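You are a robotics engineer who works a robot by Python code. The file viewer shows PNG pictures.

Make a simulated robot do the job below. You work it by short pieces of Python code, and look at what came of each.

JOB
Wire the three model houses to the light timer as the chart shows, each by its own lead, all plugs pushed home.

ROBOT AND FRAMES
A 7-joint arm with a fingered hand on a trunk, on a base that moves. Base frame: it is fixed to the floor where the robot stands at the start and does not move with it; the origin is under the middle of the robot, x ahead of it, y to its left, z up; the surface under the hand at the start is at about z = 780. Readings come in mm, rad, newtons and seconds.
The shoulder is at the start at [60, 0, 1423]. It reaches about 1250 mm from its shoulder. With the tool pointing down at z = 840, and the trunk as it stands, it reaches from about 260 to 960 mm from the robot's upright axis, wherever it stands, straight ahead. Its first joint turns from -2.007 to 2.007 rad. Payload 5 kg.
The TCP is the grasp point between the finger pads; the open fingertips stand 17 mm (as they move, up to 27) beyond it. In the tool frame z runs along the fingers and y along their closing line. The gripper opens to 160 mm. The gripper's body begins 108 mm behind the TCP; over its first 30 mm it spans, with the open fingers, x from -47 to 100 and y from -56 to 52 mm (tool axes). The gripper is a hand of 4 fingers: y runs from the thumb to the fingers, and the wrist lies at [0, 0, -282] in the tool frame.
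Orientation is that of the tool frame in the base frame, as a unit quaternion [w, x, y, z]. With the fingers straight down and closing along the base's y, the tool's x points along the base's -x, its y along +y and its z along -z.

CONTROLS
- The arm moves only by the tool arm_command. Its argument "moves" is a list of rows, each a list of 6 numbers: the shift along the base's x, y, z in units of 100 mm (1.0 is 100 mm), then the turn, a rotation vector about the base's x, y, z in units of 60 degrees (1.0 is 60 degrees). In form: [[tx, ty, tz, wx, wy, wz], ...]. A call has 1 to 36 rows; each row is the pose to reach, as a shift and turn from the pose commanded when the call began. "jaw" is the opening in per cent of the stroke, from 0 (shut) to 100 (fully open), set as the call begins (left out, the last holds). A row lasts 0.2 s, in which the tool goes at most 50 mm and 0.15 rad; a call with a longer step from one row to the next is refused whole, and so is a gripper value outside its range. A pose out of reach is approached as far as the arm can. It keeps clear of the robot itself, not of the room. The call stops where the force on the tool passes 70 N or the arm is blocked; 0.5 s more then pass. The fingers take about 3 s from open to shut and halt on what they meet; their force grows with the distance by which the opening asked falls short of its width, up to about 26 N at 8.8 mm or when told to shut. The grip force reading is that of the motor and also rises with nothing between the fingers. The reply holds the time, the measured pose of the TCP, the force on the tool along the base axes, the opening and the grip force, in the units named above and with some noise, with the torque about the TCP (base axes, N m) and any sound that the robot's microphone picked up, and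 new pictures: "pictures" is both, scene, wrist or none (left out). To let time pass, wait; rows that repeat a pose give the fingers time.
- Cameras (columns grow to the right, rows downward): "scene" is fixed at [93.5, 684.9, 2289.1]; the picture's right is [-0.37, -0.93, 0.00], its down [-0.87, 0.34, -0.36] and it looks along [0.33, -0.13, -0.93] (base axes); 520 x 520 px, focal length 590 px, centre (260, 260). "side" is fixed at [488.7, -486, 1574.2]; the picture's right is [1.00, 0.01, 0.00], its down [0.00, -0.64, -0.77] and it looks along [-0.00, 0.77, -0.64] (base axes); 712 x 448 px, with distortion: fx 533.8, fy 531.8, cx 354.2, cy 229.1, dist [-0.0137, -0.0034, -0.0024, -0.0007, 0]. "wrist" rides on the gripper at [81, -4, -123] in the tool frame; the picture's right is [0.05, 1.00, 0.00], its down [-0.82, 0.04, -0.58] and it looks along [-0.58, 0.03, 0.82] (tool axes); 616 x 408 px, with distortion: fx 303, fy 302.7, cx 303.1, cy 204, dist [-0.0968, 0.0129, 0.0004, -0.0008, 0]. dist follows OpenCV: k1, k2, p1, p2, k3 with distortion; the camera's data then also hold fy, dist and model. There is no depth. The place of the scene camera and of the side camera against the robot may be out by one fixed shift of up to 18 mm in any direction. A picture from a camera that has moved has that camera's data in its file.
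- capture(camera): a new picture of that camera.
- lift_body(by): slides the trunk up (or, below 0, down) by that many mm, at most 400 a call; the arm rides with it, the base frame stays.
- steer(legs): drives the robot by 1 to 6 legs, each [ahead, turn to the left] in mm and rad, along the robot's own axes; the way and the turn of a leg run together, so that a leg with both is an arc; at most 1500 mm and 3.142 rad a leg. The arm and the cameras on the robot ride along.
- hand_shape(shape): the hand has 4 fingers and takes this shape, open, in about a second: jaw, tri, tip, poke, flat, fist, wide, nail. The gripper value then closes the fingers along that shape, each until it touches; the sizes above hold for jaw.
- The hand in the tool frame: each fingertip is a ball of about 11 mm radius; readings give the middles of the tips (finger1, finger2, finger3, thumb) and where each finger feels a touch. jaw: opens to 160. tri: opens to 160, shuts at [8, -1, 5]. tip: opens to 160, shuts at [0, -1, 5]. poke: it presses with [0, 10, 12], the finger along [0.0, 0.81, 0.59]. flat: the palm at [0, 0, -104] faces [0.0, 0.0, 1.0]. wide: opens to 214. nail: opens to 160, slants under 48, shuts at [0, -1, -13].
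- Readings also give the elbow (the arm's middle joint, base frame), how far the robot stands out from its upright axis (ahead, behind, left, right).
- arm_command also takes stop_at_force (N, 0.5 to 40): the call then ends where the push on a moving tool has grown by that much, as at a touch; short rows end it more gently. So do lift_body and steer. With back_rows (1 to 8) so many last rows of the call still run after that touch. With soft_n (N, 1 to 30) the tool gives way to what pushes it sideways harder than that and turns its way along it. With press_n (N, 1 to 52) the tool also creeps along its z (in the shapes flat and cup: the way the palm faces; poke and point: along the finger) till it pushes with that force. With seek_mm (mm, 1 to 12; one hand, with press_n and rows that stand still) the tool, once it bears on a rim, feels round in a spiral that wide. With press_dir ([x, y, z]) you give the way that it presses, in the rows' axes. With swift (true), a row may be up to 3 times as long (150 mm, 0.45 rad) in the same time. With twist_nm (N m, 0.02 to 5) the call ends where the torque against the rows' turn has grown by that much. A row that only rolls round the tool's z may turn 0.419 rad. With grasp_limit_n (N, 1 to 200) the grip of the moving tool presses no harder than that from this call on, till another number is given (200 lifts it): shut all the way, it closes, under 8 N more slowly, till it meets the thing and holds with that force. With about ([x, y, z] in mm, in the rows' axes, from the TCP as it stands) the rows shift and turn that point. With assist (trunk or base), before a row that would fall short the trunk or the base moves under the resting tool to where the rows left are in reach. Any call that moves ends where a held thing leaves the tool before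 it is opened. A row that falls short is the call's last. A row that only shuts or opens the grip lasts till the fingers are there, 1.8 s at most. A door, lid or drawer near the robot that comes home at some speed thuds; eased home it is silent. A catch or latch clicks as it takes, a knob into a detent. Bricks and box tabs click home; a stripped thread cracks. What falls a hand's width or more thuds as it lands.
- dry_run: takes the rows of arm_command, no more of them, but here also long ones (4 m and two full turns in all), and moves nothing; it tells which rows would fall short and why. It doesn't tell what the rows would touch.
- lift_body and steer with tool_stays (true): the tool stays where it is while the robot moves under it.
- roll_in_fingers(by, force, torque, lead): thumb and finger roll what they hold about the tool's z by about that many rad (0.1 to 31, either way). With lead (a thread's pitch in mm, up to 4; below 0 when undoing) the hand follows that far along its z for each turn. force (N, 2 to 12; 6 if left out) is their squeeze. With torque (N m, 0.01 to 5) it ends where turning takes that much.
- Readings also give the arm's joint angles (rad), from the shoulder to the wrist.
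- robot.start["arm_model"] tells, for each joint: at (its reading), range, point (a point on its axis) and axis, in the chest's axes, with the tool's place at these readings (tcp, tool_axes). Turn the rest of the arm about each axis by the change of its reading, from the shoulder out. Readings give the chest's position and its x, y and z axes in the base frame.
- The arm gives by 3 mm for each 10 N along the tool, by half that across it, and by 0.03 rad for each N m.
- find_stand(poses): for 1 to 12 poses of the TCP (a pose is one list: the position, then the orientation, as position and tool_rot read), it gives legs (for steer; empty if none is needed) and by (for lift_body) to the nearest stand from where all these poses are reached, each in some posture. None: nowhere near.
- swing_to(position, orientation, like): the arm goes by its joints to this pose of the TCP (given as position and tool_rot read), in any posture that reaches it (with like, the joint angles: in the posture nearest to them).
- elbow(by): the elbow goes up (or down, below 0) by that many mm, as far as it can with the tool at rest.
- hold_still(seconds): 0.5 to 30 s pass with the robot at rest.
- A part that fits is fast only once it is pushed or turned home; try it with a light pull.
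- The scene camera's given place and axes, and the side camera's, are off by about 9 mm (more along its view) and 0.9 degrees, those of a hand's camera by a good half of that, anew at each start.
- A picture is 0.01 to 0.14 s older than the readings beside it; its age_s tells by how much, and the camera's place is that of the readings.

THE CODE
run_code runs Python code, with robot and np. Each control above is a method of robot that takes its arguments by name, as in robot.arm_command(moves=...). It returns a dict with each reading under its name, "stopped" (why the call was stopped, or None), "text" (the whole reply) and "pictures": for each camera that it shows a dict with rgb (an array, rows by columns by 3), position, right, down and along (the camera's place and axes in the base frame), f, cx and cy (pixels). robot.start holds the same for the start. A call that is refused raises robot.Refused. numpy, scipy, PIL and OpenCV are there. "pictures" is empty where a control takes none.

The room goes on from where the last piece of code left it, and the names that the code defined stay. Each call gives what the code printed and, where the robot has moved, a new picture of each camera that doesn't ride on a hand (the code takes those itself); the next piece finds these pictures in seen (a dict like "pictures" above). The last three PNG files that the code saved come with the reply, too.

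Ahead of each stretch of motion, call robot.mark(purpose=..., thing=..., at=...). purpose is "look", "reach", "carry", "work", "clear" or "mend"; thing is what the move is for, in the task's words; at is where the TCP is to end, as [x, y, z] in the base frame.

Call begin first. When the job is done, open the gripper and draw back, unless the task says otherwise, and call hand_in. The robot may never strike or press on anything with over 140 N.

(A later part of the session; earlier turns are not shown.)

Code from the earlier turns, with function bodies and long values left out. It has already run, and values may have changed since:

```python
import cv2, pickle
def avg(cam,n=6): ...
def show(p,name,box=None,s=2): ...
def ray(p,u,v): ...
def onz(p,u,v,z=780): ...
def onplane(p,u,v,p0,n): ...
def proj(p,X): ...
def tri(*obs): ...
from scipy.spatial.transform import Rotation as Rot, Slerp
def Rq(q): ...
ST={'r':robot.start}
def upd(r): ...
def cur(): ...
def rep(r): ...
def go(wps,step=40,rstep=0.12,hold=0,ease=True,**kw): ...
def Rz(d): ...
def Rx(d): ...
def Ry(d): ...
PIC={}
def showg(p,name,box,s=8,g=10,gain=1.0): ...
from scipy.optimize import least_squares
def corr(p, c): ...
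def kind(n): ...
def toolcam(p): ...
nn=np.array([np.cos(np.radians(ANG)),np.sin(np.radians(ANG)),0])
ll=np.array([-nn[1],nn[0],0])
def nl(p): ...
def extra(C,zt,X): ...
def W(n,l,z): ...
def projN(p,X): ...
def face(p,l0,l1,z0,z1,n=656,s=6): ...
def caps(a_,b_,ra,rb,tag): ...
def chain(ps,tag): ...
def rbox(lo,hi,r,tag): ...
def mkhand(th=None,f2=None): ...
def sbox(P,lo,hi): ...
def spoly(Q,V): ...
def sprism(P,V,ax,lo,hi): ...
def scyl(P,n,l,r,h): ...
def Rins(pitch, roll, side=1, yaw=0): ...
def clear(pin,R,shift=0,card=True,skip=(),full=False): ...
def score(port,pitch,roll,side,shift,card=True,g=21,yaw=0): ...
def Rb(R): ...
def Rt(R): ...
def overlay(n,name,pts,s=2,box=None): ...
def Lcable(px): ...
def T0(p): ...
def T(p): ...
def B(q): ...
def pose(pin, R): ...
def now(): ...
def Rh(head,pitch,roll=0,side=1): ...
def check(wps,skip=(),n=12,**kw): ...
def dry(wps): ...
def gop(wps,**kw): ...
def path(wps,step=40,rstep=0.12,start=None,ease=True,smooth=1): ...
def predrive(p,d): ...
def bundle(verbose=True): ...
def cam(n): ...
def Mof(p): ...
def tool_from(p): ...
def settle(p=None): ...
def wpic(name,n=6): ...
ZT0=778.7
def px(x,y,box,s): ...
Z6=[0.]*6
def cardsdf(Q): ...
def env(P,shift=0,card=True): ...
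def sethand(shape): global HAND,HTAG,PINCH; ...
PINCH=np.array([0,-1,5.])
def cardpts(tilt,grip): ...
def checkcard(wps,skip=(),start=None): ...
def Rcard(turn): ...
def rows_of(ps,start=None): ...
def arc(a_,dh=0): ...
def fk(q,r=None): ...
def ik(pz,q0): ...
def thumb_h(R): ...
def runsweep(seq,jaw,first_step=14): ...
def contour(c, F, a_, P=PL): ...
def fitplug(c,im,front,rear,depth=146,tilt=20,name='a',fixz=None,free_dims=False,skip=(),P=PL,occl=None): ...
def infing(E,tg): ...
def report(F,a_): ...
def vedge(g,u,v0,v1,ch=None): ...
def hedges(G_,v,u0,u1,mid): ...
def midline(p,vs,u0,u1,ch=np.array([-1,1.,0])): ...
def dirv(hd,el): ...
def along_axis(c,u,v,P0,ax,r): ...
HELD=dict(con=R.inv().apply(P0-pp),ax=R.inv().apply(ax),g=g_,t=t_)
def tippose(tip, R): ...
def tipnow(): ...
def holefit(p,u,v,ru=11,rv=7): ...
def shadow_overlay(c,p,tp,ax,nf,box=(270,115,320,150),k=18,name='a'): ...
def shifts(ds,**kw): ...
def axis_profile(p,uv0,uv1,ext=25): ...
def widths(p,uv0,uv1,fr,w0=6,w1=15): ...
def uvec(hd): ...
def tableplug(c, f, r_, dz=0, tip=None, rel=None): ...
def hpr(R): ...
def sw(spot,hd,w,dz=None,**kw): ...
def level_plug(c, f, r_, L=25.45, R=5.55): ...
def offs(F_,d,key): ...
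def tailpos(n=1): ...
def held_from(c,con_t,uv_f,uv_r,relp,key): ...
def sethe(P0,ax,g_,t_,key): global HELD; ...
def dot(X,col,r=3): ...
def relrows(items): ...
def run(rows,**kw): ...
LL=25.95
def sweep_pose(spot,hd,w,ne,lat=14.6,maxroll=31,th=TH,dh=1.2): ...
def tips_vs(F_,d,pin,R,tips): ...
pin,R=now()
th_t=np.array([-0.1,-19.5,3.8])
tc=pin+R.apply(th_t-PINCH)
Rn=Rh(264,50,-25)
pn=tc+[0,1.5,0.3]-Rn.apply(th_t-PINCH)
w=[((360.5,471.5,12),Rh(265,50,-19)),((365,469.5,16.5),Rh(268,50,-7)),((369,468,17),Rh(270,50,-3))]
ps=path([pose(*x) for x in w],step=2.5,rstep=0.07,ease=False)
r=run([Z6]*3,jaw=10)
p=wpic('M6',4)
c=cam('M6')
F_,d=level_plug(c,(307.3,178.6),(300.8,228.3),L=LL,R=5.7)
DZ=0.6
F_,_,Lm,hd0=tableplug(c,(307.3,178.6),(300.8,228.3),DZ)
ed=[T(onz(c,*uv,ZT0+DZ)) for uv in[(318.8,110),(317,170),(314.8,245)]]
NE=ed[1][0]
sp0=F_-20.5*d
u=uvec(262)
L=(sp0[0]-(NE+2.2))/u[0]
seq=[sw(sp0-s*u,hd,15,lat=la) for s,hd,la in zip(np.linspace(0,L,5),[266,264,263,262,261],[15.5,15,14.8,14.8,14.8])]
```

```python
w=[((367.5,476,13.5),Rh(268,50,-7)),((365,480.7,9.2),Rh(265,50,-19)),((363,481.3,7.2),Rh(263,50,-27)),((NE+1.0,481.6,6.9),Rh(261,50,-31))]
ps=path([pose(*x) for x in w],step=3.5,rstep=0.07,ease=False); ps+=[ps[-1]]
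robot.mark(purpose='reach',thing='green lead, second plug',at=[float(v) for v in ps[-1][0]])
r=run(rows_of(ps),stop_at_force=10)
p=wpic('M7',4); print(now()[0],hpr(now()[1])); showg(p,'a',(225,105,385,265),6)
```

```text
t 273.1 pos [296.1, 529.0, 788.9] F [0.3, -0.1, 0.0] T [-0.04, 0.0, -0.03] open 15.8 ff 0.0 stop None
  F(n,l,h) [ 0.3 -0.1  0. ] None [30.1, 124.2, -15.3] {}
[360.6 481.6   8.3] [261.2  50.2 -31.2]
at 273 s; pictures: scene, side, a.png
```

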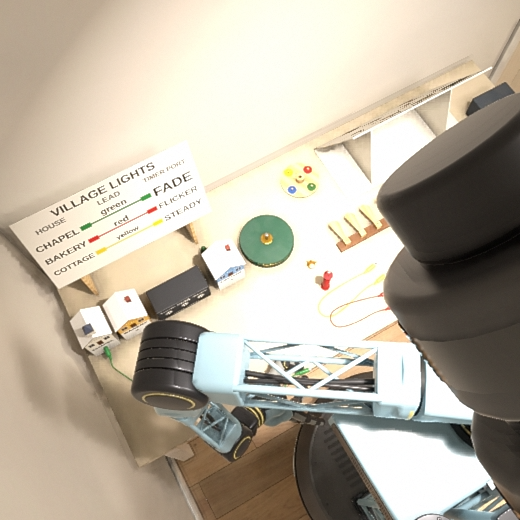

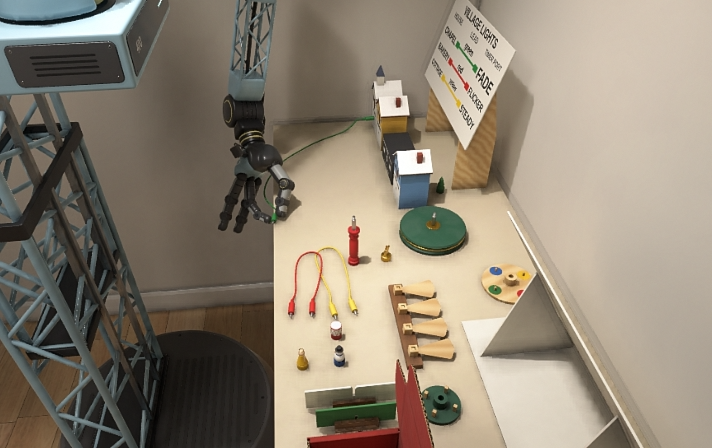

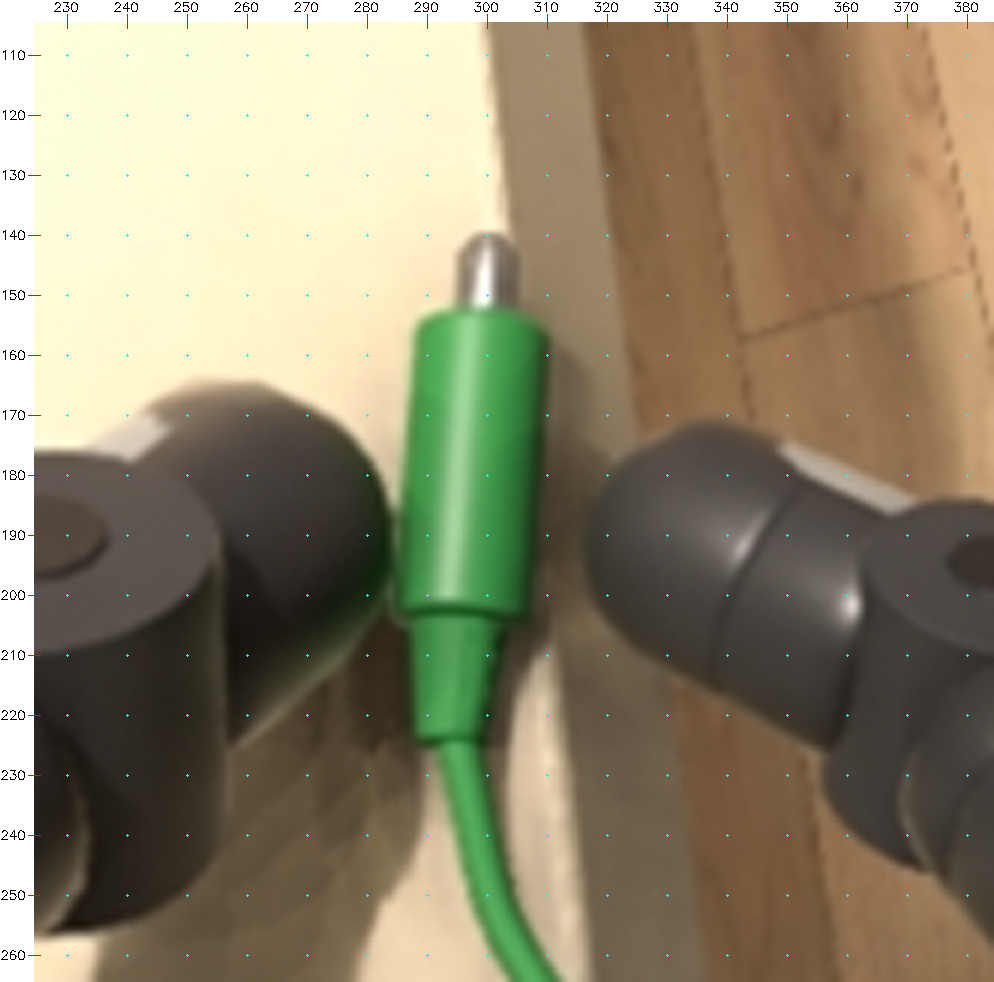

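```python
c=cam('M7'); F_,d=level_plug(c,(299.2,152),(295.8,201.6),L=LL,R=5.7); offs(F_,d,'M7'); print([T(onz(c,*uv,ZT0)) for uv in[(299.3,110),(303.5,140),(315.5,245)]])
pin,R=now(); Rn=Rh(260.5,50,-31); tgt=pin+[0.1,1.3,-2.6]
r=gop([(tgt,Rn)],step=1.5,hold=1,ease=False); print(r.get('touch'))
r=run([Z6]*3,jaw=0,grasp_limit_n=12); print(r['fingertips']); p=wpic('M8',4); print(now()[0]); showg(p,'a',(225,105,385,265),6)
```

```text
M7 front [361.1 460.3   4. ] hd 259.7 g 20.9 up -5.9 y -1.5 off(table) [ 4.3 -0.8 -4.3]
[array([359.8, 428.9,   0. ]), array([359.3, 449. ,   0. ]), array([359.3, 507.1,   0. ])]
t 273.9 pos [295.3, 528.1, 787.7] F [0.1, -0.7, -0.1] T [-0.02, 0.0, 0.0] open 15.5 ff 0.1 stop None
  pinch [361.8 482.    6.6]
None
t 275.6 pos [295.5, 527.8, 787.7] F [-1.1, -0.3, -0.5] T [0.01, 0.01, -0.02] open 7.8 ff 12.2 stop None
  F(n,l,h) [-0.1  0.1  0.1] [None, [0.6, 4.8, 6.1], None, [0.0, -5.7, 4.0]] [30.1, 100.8, 3.2] {}
[[30.1, 100.8, 3.2], [-0.1, 12.8, 5.9], [-30.0, 101.1, 1.7], [1.0, -15.8, 3.4]]
[361.4 482.3   5.5]
at 276 s; pictures: scene, side, a.png
```

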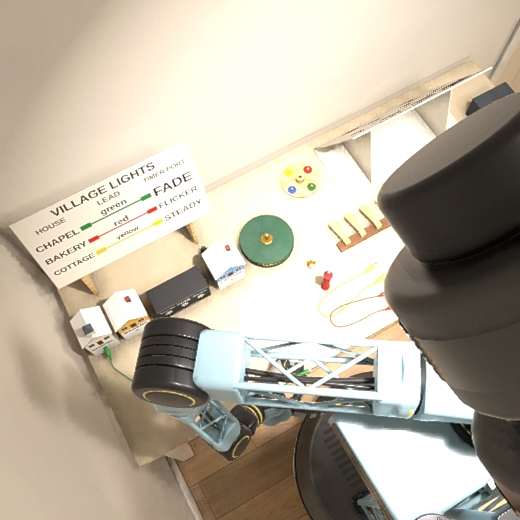

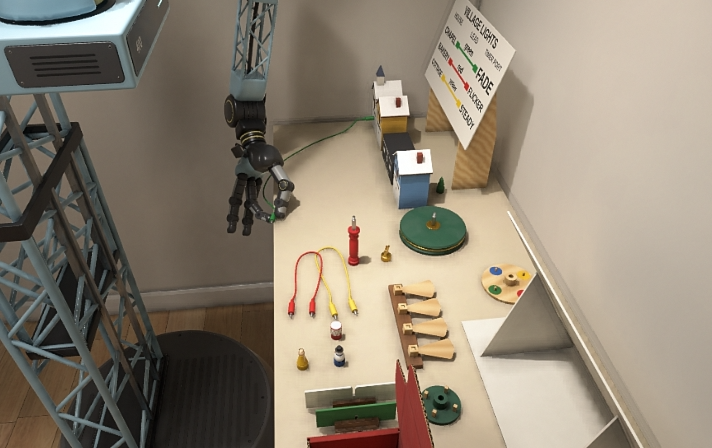

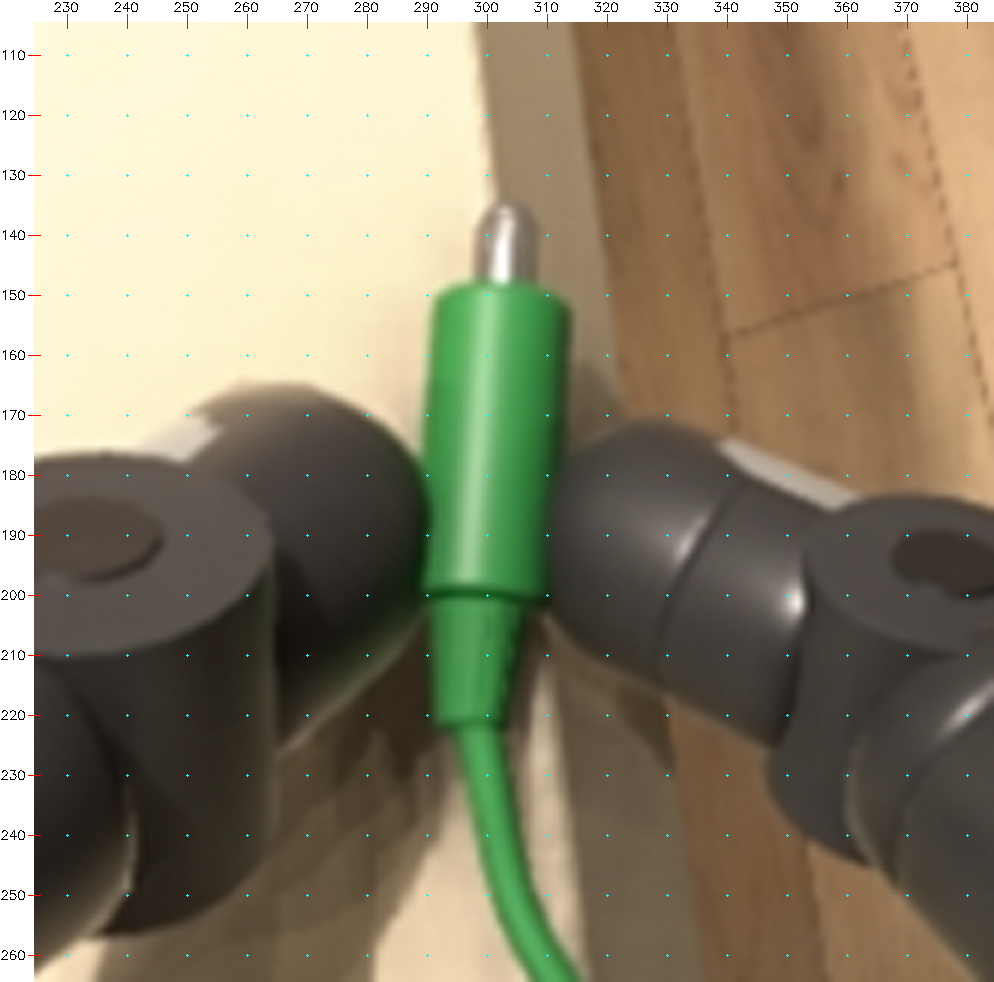

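```python
for ro in(24,28,32,36):
    print(ro,clear(np.array([640,659,34.]),Rh(0,50,ro),card=False,full=True)[:4])
p_,R_=now()
wK=[(p_+[-2,1,24],Rh(262,50,-27)),((405,530,85),Rh(290,50,-8)),((500,620,95),Rh(338,50,16)),((575,653,58),Rh(360,50,29)),((606,656.5,39),Rh(360,50,30))]
print(check(wK[1:],start=pose(*wK[0]))); t_=dry(wK); print(t_)
q=np.array(ST['r']['joint angles'])
for w in wK: q,e=ik(pose(*w),q); print(q.round(2).tolist(),round(e,1))
```

```text
24 [(-4.9, 'cot', 'curl'), (7.2, 'timer', 'thumb'), (13.5, 'table', 'thumb'), (57.3, 'bak', 'thumb')]
28 [(1.7, 'cot', 'curl'), (7.2, 'timer', 'thumb'), (12.4, 'table', 'thumb'), (57.0, 'bak', 'thumb')]
32 [(7.2, 'timer', 'thumb'), (9.2, 'cot', 'curl'), (11.3, 'table', 'thumb'), (56.7, 'bak', 'cam')]
36 [(7.2, 'timer', 'thumb'), (10.2, 'table', 'thumb'), (16.9, 'cot', 'curl'), (50.4, 'bak', 'cam')]
((16.8, 'table', 'thumb'), [606.0, 656.0, 39.0])
every row is in reach
fingertips at the last pose, as now bent (base frame): [[545.0, 656.0, 890.0], [521.0, 716.0, 825.0], [509.0, 628.0, 851.0], [516.0, 742.0, 811.0]]
[-1.02, 1.48, 0.06, 1.87, -0.9, 0.87, -0.74] 0.0
[-1.07, 1.33, 0.03, 1.98, -1.08, 0.82, -1.19] 0.0
[-1.12, 1.31, -0.02, 1.94, -1.49, 0.87, -1.79] 0.0
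[-1.06, 1.42, -0.04, 1.82, -1.76, 0.95, -2.07] 0.0
[-0.99, 1.46, -0.02, 1.73, -1.78, 0.97, -2.15] 0.0
at 276 s; pictures: scene, side
```

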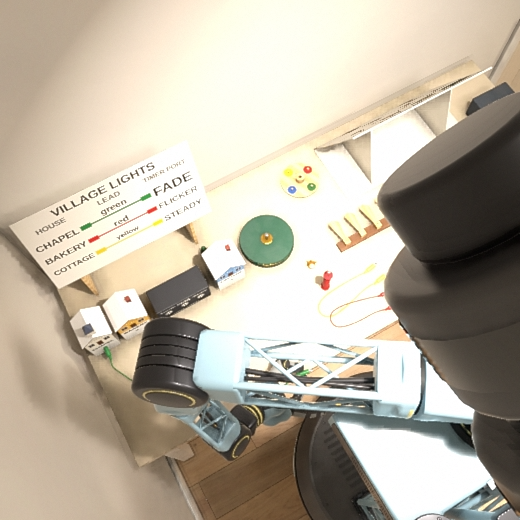

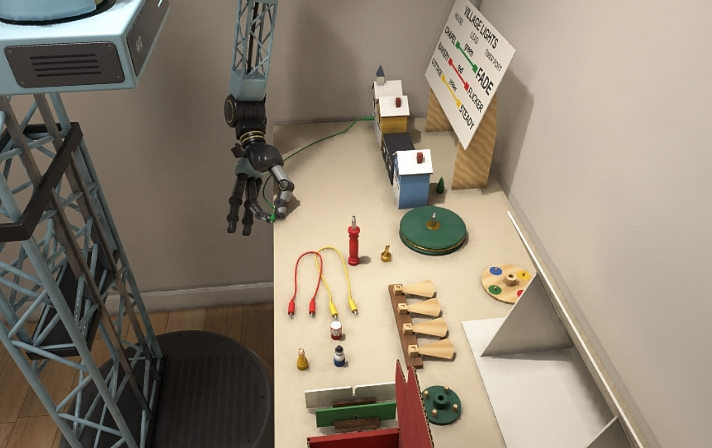

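```python
wK[3]=((575,653,58),Rh(360,50,31)); wK[4]=((606,656.5,39),Rh(360,50,33))
robot.mark(purpose='carry',thing='green lead, second plug to the FADE port',at=[float(v) for v in pose((628,656.5,34),Rh(0,50,33))[0]])
ps=path([pose(*wK[0])],step=8,ease=False); ps+=path([pose(*w) for w in wK[1:]],step=22,rstep=0.1,start=ps[-1],smooth=2); ps+=[ps[-1]]; print(len(ps))
r=run(rows_of(ps)); print(r['joint angles'])
p=wpic('N1',12); print(now()[0],hpr(now()[1])); show(p,'w',s=2); showg(p,'a',(255,75,365,235),s=7,g=10,gain=1.2)
```

```text
28
t 281.5 pos [515.0, 727.9, 821.2] F [-0.3, -0.5, -0.3] T [0.0, -0.02, -0.01] open 7.8 ff 11.5 stop None
  F(n,l,h) [-0.4 -0.5 -0.3] [None, [1.1, 4.8, 6.5], None, [0.0, -6.0, 4.3]] [30.4, 96.4, 3.6] {}
[-0.983, 1.457, 0.0, 1.717, -1.733, 1.007, -2.232]
[604.9 654.5  38.8] [359.5  50.1  32.8]
at 282 s; pictures: scene, side, w.png, a.png
```

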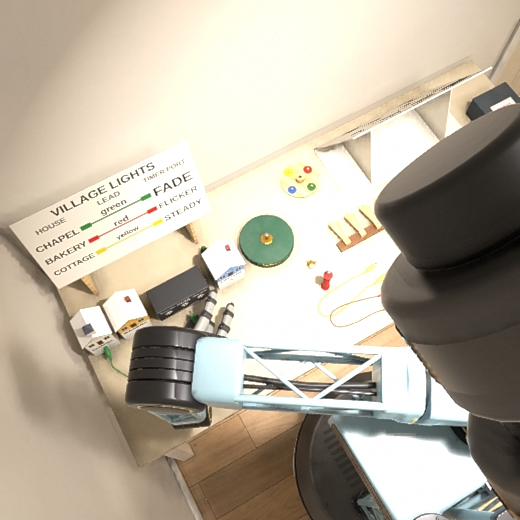

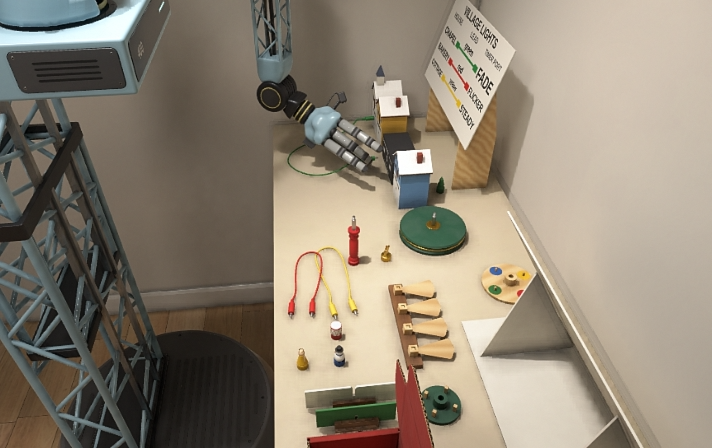

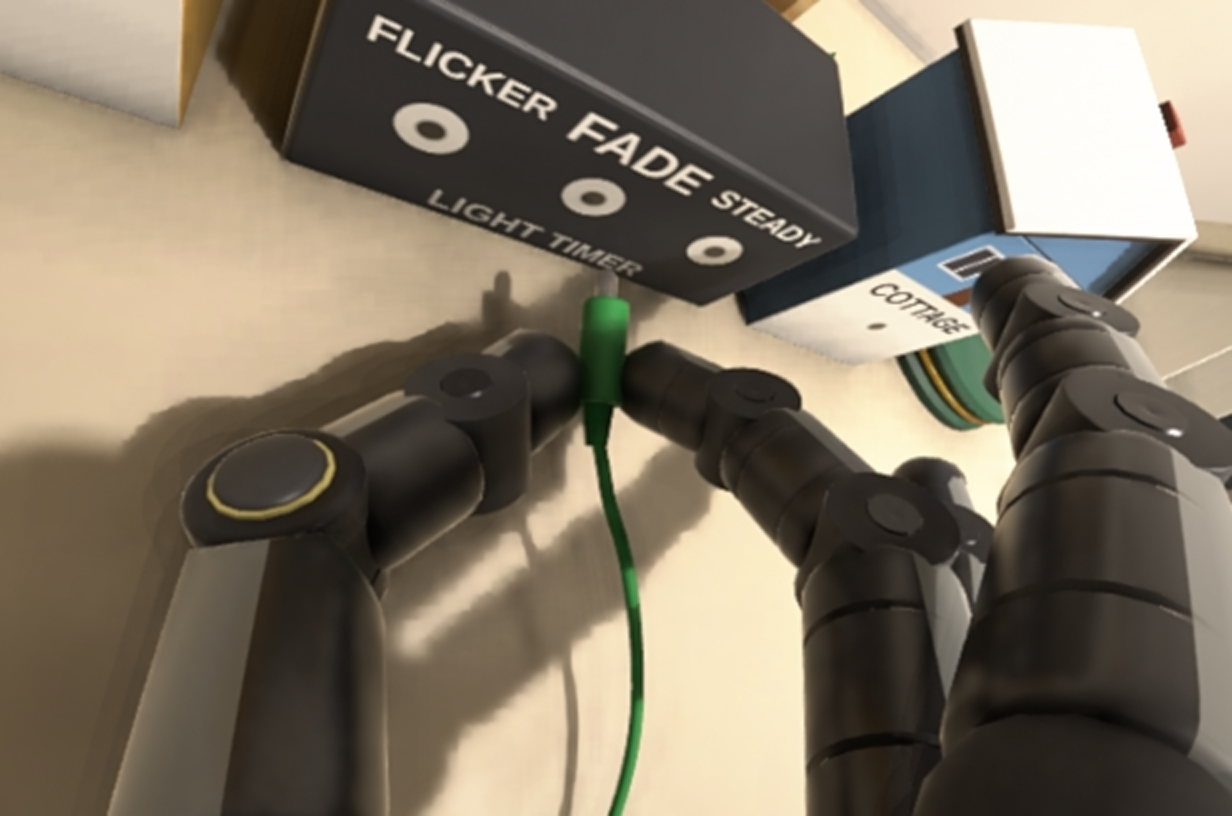

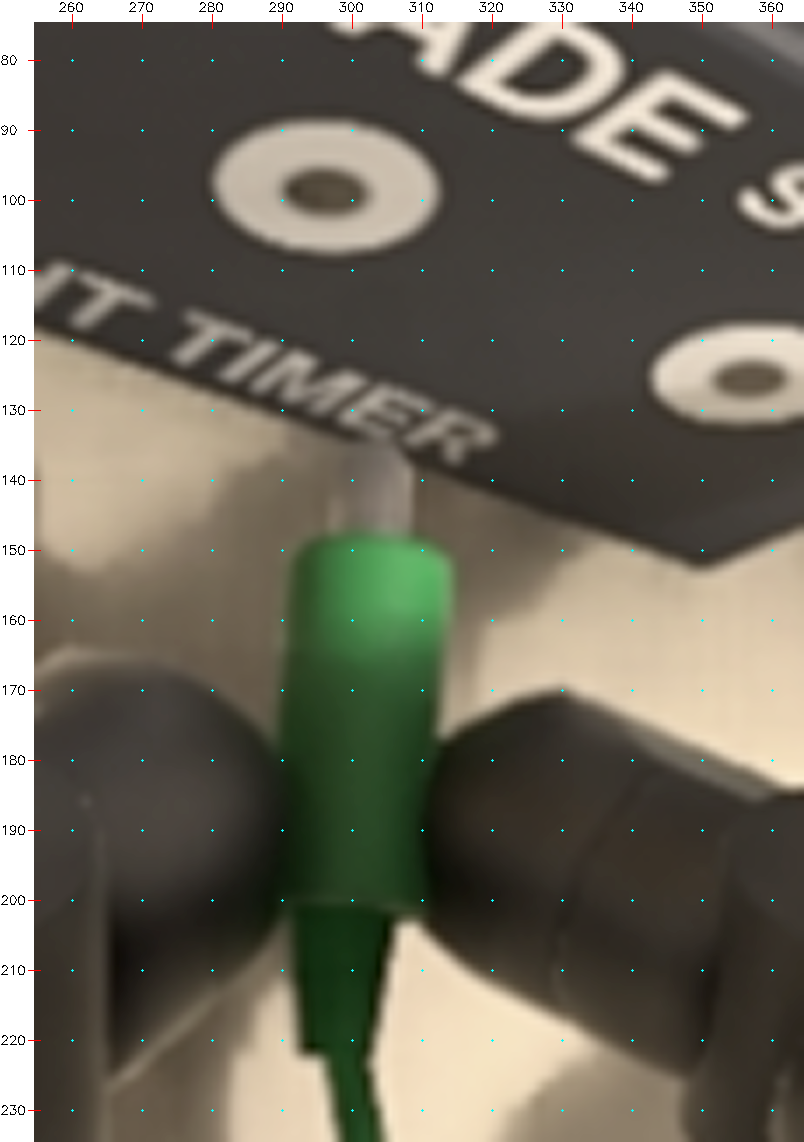

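```python
c=cam('N1'); p=PIC['N1']; g=p['rgb'].astype(float); G_=g.mean(2)
def ringfit(p,u,v):
    g=p['rgb'].astype(float).mean(2); u0,v0=int(round(u)),int(round(v)); k=8; w=cv2.resize(g[v0-16:v0+17,u0-24:u0+25],None,fx=k,fy=k,interpolation=cv2.INTER_CUBIC)
    th=(np.percentile(w,90)+g[v0,u0])/2; m=(w<th).astype(np.uint8); n_,lab=cv2.connectedComponents(m); mm=lab==lab[16*k+4,24*k+4]; Y,X=np.nonzero(mm)
    return u0-24+(X.mean()+.5)/k-.5, v0-16+(Y.mean()+.5)/k-.5, 4*X.std()/k, 4*Y.std()/k
hs=[ringfit(p,*uv) for uv in[(215.5,64.5),(296,99),(357,125.5)]]; print(np.round(hs,2).tolist())
E_=[T(onz(c,u,vedge(g,u,int(78+(u-143)*0.357)-4,int(78+(u-143)*0.357)+5),ZT0)) for u in list(range(155,285,12))+[335,343]]; print(np.round(E_,1).tolist()); nf=np.median([e[0] for e in E_])
for h in hs: print(T(onplane(c,*h[:2],B((nf,0,0)),nn)))
showg(p,'a',(225,120,320,230),s=9,g=10,gain=1.5)
tc=(np.array(ST['r']['touch'][1])+ST['r']['touch'][3])/2; con=np.array([0.5,-0.6,5.5])
m=widths(p,(303,148),(300,200),np.linspace(.1,.45,4),8,14); print(m.round(2).tolist()); m2=widths(p,(300,200),(297.5,222),[.3,.6,.85],3,9); print(m2.round(2).tolist())
```

```text
[[215.01, 64.78, 14.92, 9.74], [296.08, 98.86, 12.47, 6.98], [356.83, 125.69, 10.31, 5.15]]
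[[660.1, 723.0, 0.0], [659.9, 716.7, 0.0], [660.0, 710.3, 0.0], [660.0, 703.6, 0.0], [659.9, 696.7, 0.0], [659.8, 689.6, 0.0], [659.9, 682.2, 0.0], [659.9, 674.5, 0.0], [659.8, 666.5, 0.0], [659.9, 658.1, 0.0], [659.7, 649.3, 0.0], [659.3, 598.3, 0.0], [659.7, 590.3, 0.0]]
[659.9 701.6  33.2]
[659.9 655.1  33. ]
[659.9 608.2  32.7]
[[302.85, 153.21, 22.9], [301.65, 159.23, 22.2], [301.75, 165.32, 22.7], [301.15, 171.37, 23.2]]
[[298.6, 206.53, 14.5], [298.0, 213.14, 13.0], [297.78, 218.69, 11.6]]
at 282 s; pictures: a.png
```

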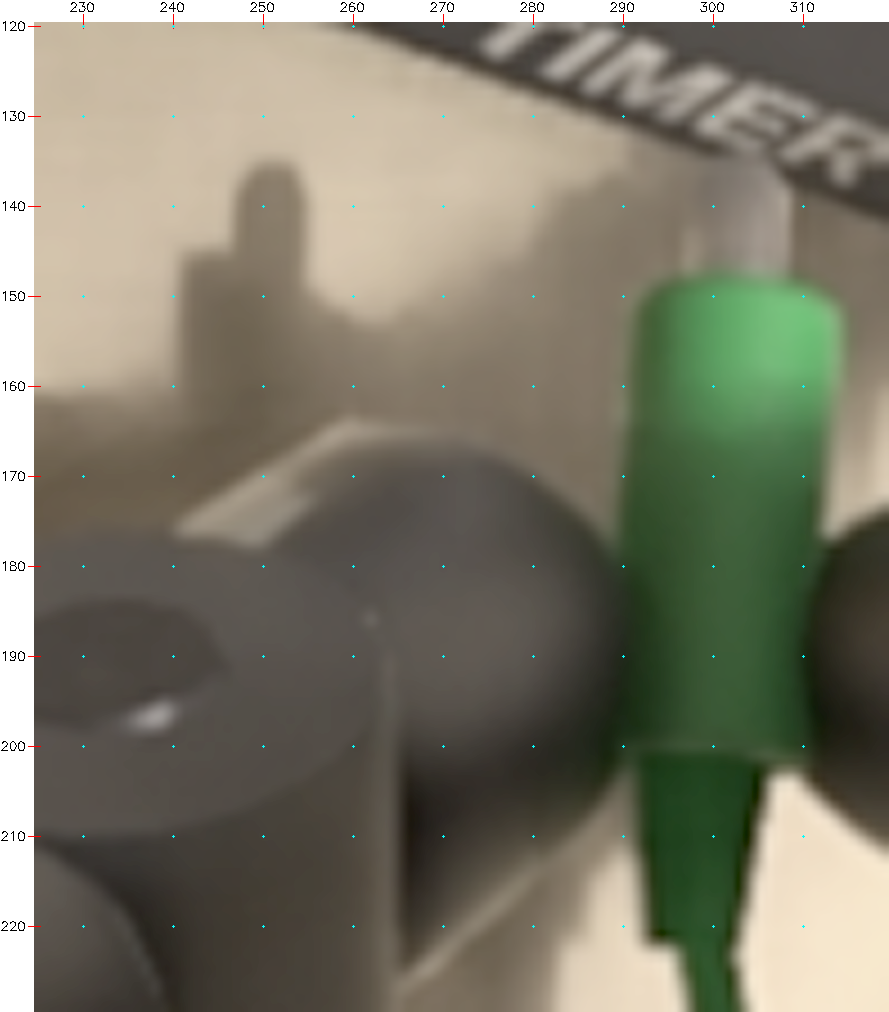

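```python
sh=T(onz(c,251.2,135.3,ZT0)); s2=T(onz(c,250.6,143,ZT0)); print('shadow',sh,s2)
ea,eb=T(onz(c,141.5,77,ZT0)),T(onz(c,110,36,ZT0)); print('timer edge shadow',ea,eb,np.degrees(np.arctan2(*(eb-ea)[[1,0]])))
for relp in(44,46,48,50,52):
    P0,ax=held_from(c,con,(302.8,153),(297.8,218.7),relp,'N1'); g_=along_axis(c,303.1,147.5,P0,ax,5.7); t_=along_axis(c,303.8,133.6,P0,ax,2.2); b_=along_axis(c,299.3,200.3,P0,ax,5.7); e_=along_axis(c,297.6,222.2,P0,ax,2.8)
    tp=T(P0+t_*ax); dl=sh-tp; print(relp,'hd',round(np.degrees(np.arctan2(ax@ll,ax@nn)),1),'el',round(np.degrees(np.arcsin(ax[2])),1),'g',round(g_,1),'L',round(g_-b_,2),'f-e',round(g_-e_,2),'NL',round(t_-g_,1),'tip',tp,'light',(dl/-dl[2]).round(3).tolist()[:2],'az',round(np.degrees(np.arctan2(dl[1],dl[0])),1))
c1=cam('K1'); P0,ax=held_from(c1,np.array([-0.9,0.5,6.7]),(303.16,155.1),(301.46,214.28),45.8,'K1'); g_=along_axis(c1,303.5,149.2,P0,ax,5.7); print('K1 L',g_-along_axis(c1,300.9,201.1,P0,ax,5.7),'f-e',g_-along_axis(c1,300,223,P0,ax,2.8))
tp=T(P0+29.05*ax); dl=T(onz(c1,277.6,141.3,ZT0))-tp; print('K1 light',tp,(dl/-dl[2]).round(3).tolist(),np.degrees(np.arctan2(dl[1],dl[0])))
showg(p,'a',(85,5,185,105),s=9,g=10,gain=1.5)
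```

```text
shadow [647.9 665.3   0. ] [642.7 665.2   0. ]
timer edge shadow [661.7 730.1   0. ] [679.3 749.1   0. ] 47.261269689727136
44 hd 1.2 el 6.1 g 19.9 L 25.71 f-e 35.64 NL 8.5 tip [633.7 655.1  42. ] light [0.337, 0.241] az 35.6
46 hd 0.1 el 4.5 g 20.0 L 26.01 f-e 35.87 NL 8.8 tip [634.1 654.6  41.3] light [0.333, 0.259] az 37.8
48 hd -1.0 el 2.8 g 20.1 L 26.36 f-e 36.14 NL 9.1 tip [634.6 654.   40.4] light [0.329, 0.278] az 40.2
50 hd -2.1 el 1.1 g 20.2 L 26.74 f-e 36.47 NL 9.4 tip [635.  653.5  39.6] light [0.324, 0.298] az 42.6
52 hd -3.2 el -0.6 g 20.3 L 27.16 f-e 36.85 NL 9.8 tip [635.5 652.9  38.7] light [0.319, 0.32] az 45.1
K1 L 25.792069025597243 f-e 35.76635147137997
K1 light [639.8 882.1  38.2] [0.344, 0.398, -1.0] 49.186846855329065
at 282 s; pictures: a.png
```

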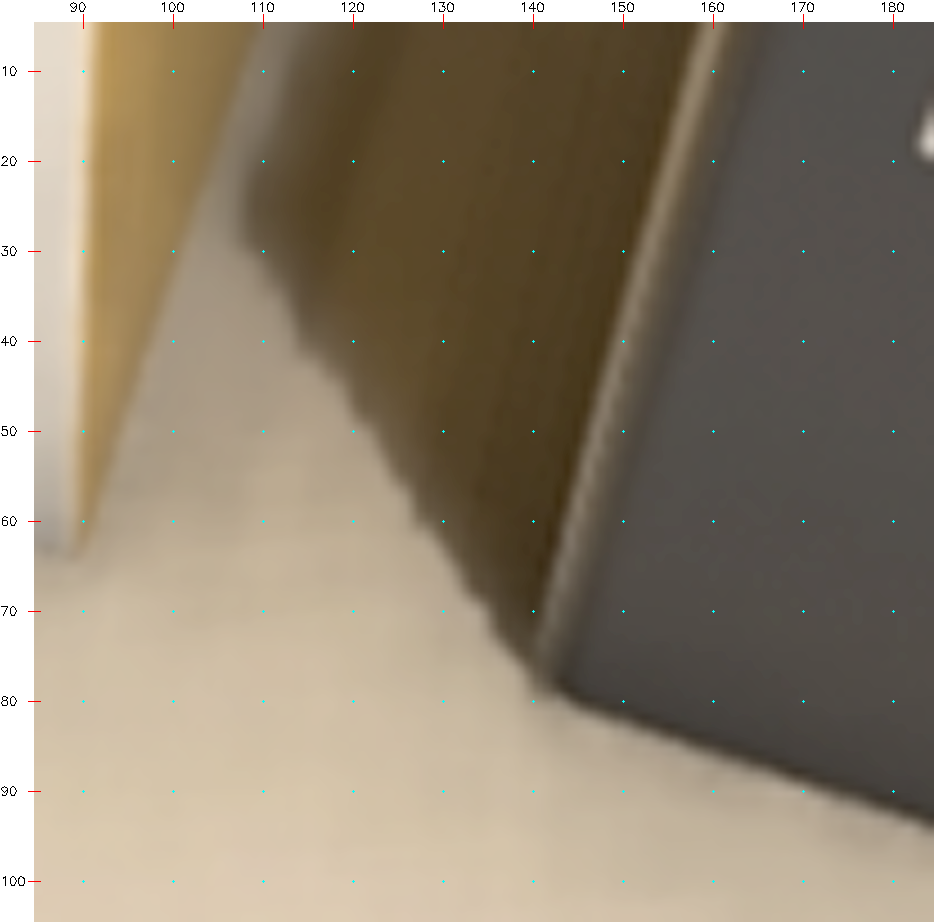

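```python
ea,eb,ec=[T(onz(c,*uv,ZT0)) for uv in[(139.5,77),(124.5,54),(108,28)]]; print(ea,eb,ec,np.degrees(np.arctan2(*(ec-ea)[[1,0]])),(ec-np.array([660,729.5,0]))/67)
for dzt in(0,0.8):
    print(dzt,T(onz(c,251.2,135.3,ZT0+dzt)))
```

```text
[661.3 731.    0. ] [671.7 740.4   0. ] [683.6 751.    0. ] 41.96862898061573 [0.4 0.3 0. ]
0 [647.9 665.3   0. ]
0.8 [647.4 665.6   0.8]
at 282 s; pictures: none, as the robot has not moved
```

```python
P0,ax=held_from(c,con,(302.8,153),(297.8,218.7),46.6,'N1'); sethe(P0,ax,20.0,29.0,'N1')
def aim(roll,hd0=0):
    s=least_squares(lambda x:Rh(x[0],x[1],roll).apply(HELD['ax'])[1:]-[np.sin(np.radians(hd0)),0],[0,47]); return Rh(*s.x,roll),s.x
R5,x=aim(33); print(x); HOLE=np.array([659.9,655.1,33.0]); w=[tippose(HOLE+[-3,0,0],R5)]; print(w[0][0],check(w),clear(w[0][0]+[13,2.7,0],R5,card=False,full=True)[:3])
r=gop(w,step=4.5,rstep=0.03,hold=1,stop_at_force=3); print(r['fingertips'],r['touch'])
p=wpic('N2',12); c=cam('N2'); print(tipnow(),hpr(now()[1])); showg(p,'a',(255,100,345,220),s=8,g=10,gain=1.2)
```

```text
{'con': array([ 0.5, -0.8,  5.5]), 'ax': array([0.7, 0. , 0.7]), 'g': 20.0, 't': 29.0, 'tip': array([20.4,  0.2, 26.6])}
[ 2.2 45.4]
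[627.3 655.1  32.8] ((8.3, 'cot', 'curl'), [627.0, 655.0, 33.0]) [(7.5, 'timer', 'thumb'), (8.9, 'cot', 'curl'), (9.9, 'table', 'thumb')]
t 283.3 pos [537.9, 732.9, 815.9] F [-0.6, -0.1, 0.5] T [-0.02, 0.01, -0.02] open 8.2 ff 11.6 stop None
  pinch [630.4 657.5  33.6]
[[29.5, 94.0, 5.3], [0.0, 13.7, 5.2], [-30.5, 94.5, 3.9], [-0.2, -15.3, 3.3]] [None, [0.6, 6.2, 5.0], None, [-0.2, -5.8, 4.2]]
[658.5 657.5  32.5] [ 2.6 45.3 33.1]
at 283 s; pictures: scene, side, a.png
```

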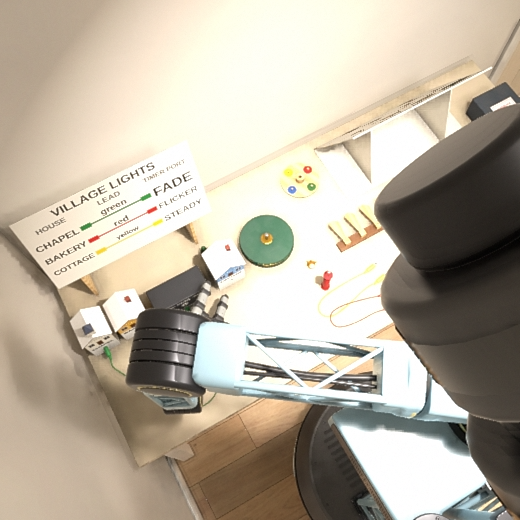

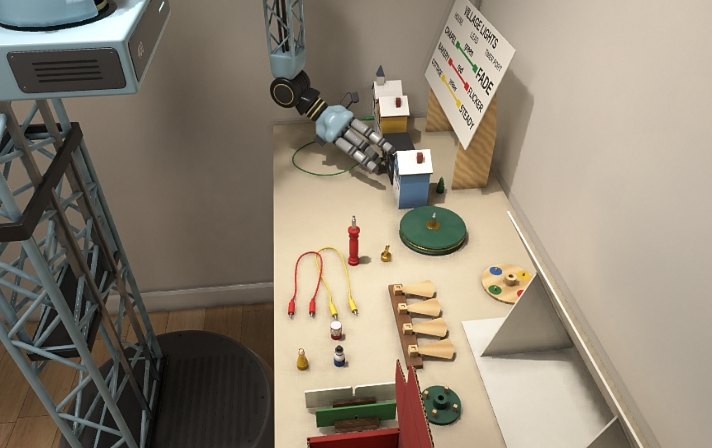

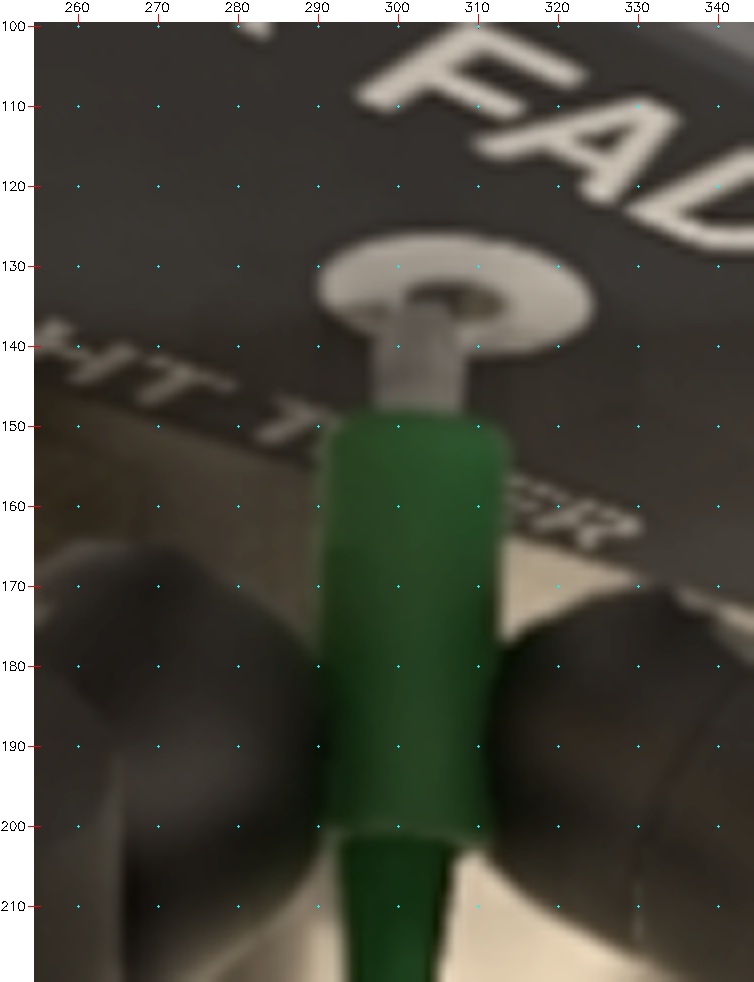

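```python
g=p['rgb'].astype(float); E_=[]
for u in (200,215,230,245,258,268,278,318,323):
    v0=int(146+(u-255)*0.295); E_.append(T(onz(c,u,vedge(g,u,v0-4,v0+5),ZT0)))
print(np.round(E_,1).tolist()); nf=np.median([e[0] for e in E_])
hl,hr=ringfit(p,220,107),ringfit(p,370,155); print(hl,hr)
for uv in(hl[:2],(307,134.2),hr[:2]): print(T(onplane(c,*uv,B((nf,0,0)),nn)))
print(tipnow(),proj(c,B(tipnow()))); show(p,'w'); showg(p,'a',(280,118,330,158),s=18,g=5,gain=1.3)
```

```text
[[659.6, 701.1, 0.0], [659.6, 693.0, 0.0], [659.5, 684.4, 0.0], [660.7, 675.5, 0.0], [662.3, 667.5, 0.0], [660.6, 660.7, 0.0], [659.4, 653.7, 0.0], [659.2, 623.1, 0.0], [659.2, 618.9, 0.0]]
(np.float64(219.9883209172002), np.float64(108.98627997119377), np.float64(59.09463250533886), np.float64(37.575408093646416)) (np.float64(372.4570206325673), np.float64(158.35277674820856), np.float64(29.923284772301134), np.float64(12.916313751197185))
[659.6 700.   26.4]
[659.6 655.8  32.5]
[659.6 608.2  33.6]
[658.5 657.5  32.5] [304.2 135.2]
at 283 s; pictures: w.png, a.png
```

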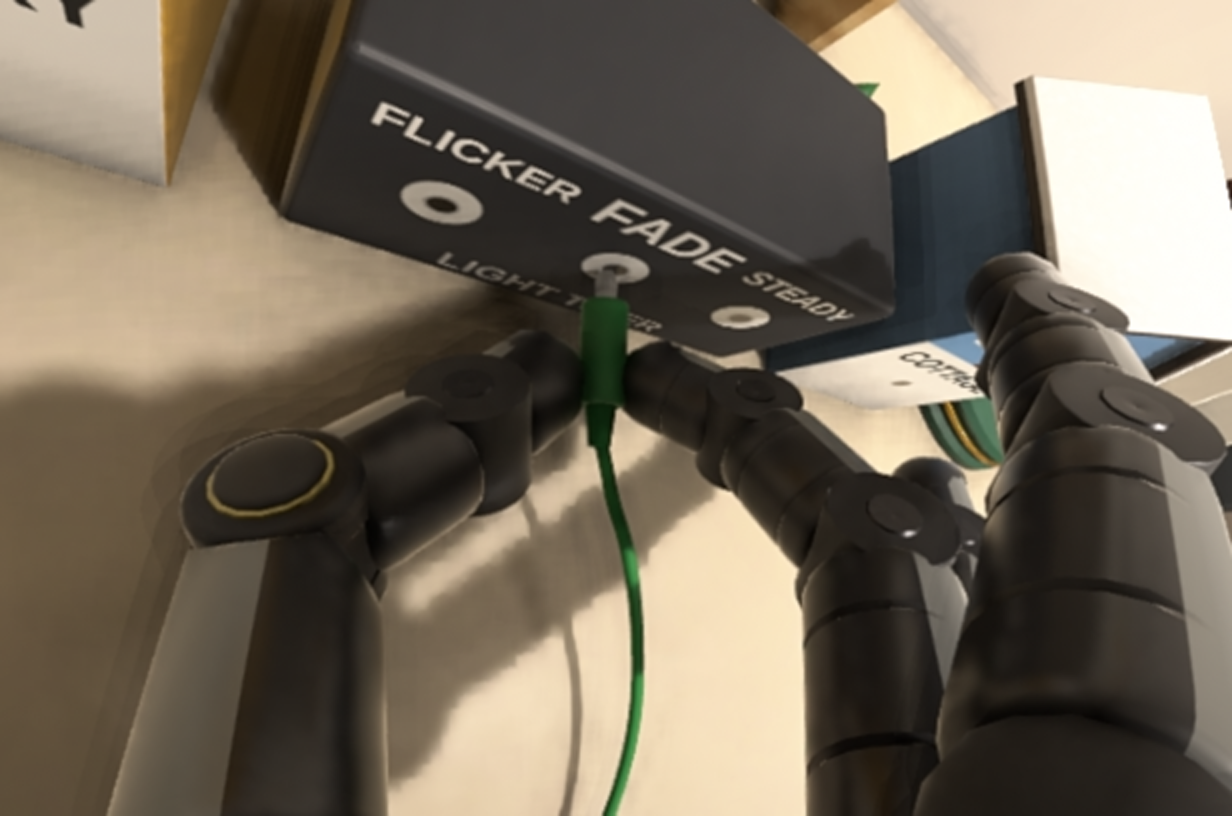

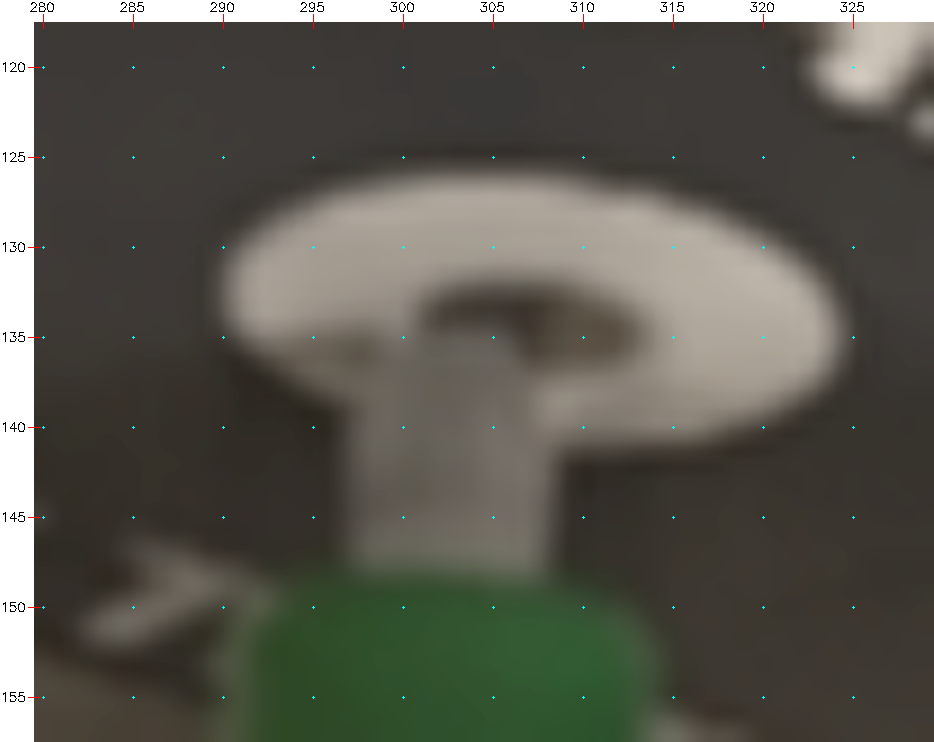

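```python
robot.mark(purpose="work",thing="push the green plug home in the FADE port",at=[float(x) for x in cur()[0]+11*nn-2.4*ll])
t0_=tipnow(); I_=Rot.identity()
r=run(relrows([((-0.4,-1.4,0.1),I_),((-0.4,-2.4,0.1),I_),((0,-2.4,0.1),I_)]+[((x,-2.4,0.1),I_) for x in np.arange(1,6.1,1)]),stop_at_force=3)
p=wpic('N3',10); c=cam('N3'); print(tipnow()-t0_); showg(p,'a',(280,118,330,168),s=16,g=5,gain=1.3)
```

```text
t 285.6 pos [540.4, 731.1, 816.0] F [-0.6, 0.0, -0.4] T [-0.01, 0.0, 0.02] open 8.4 ff 12.5 stop stopped in row 9: the force on the tool changed by as much as was asked; the commanded pose now lies on the row's line, as far along as the tool got
  F(n,l,h) [-0.6  0.1 -0.4] [None, [1.6, 6.9, 4.7], None, [-0.1, -6.2, 3.3]] [29.5, 94.0, 5.3] {}
[ 3.3 -3.8  0.7]
at 286 s; pictures: scene, side, a.png
```

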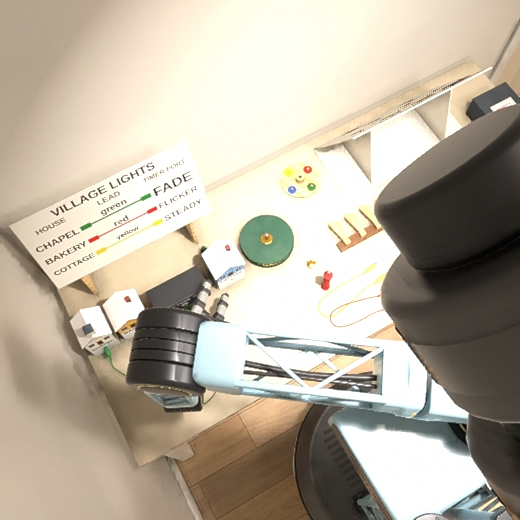

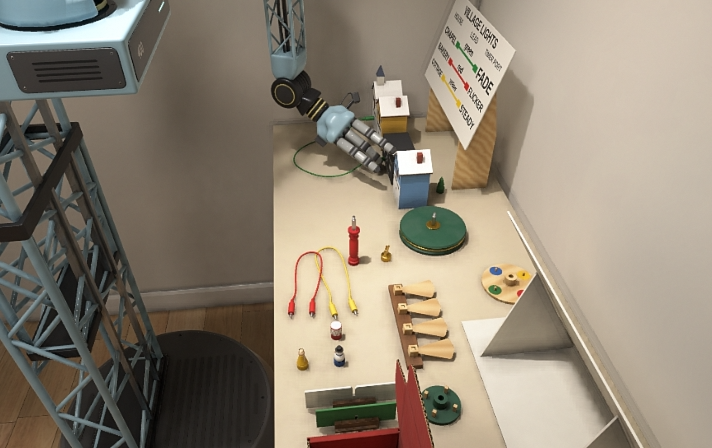

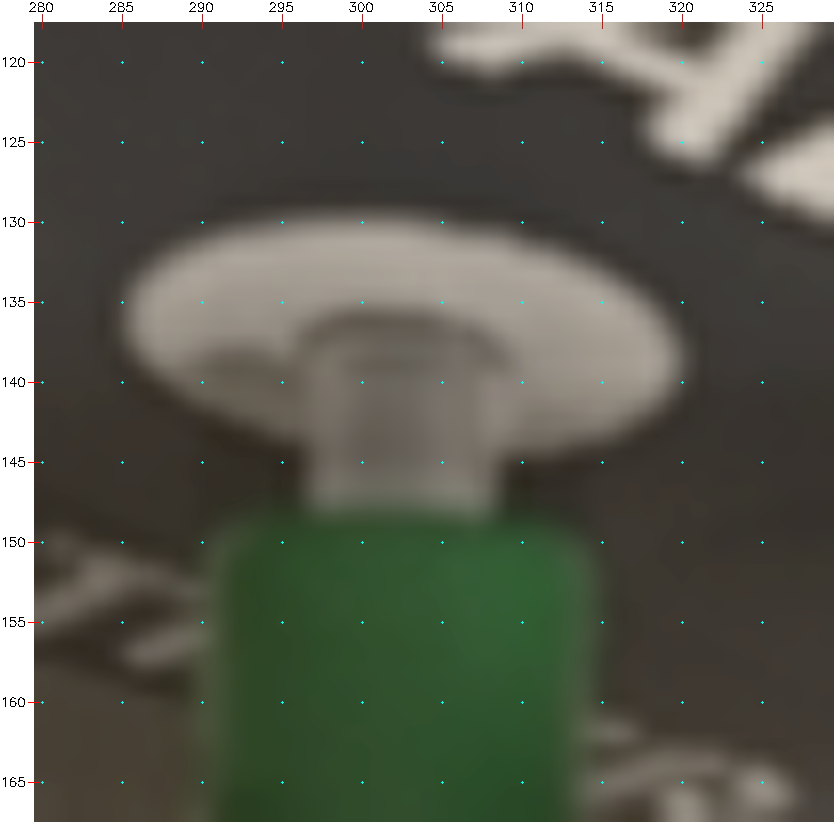

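```python
r=run(relrows([((x,0,0),I_) for x in np.arange(1.5,19.6,1.5)]),stop_at_force=15)
p=wpic('N4',8); c=cam('N4'); print(tipnow()-t0_); showg(p,'a',(265,115,345,225),s=8,g=10,gain=1.3)
```

```text
t 289.0 pos [553.7, 730.8, 813.2] F [-2.9, -1.8, -2.8] T [0.0, 0.01, -0.02] open 6.6 ff 12.2 stop stopped in row 13: the force on the tool changed by as much as was asked; the commanded pose now lies on the row's line, as far along as the tool got
  F(n,l,h) [-3.1 -1.4 -2.8] [None, [3.2, 4.6, 2.5], None, [3.5, -4.7, 0.4]] [29.5, 94.0, 5.3] {}
[15.9 -3.6 -1.1]
at 289 s; pictures: scene, side, a.png
```

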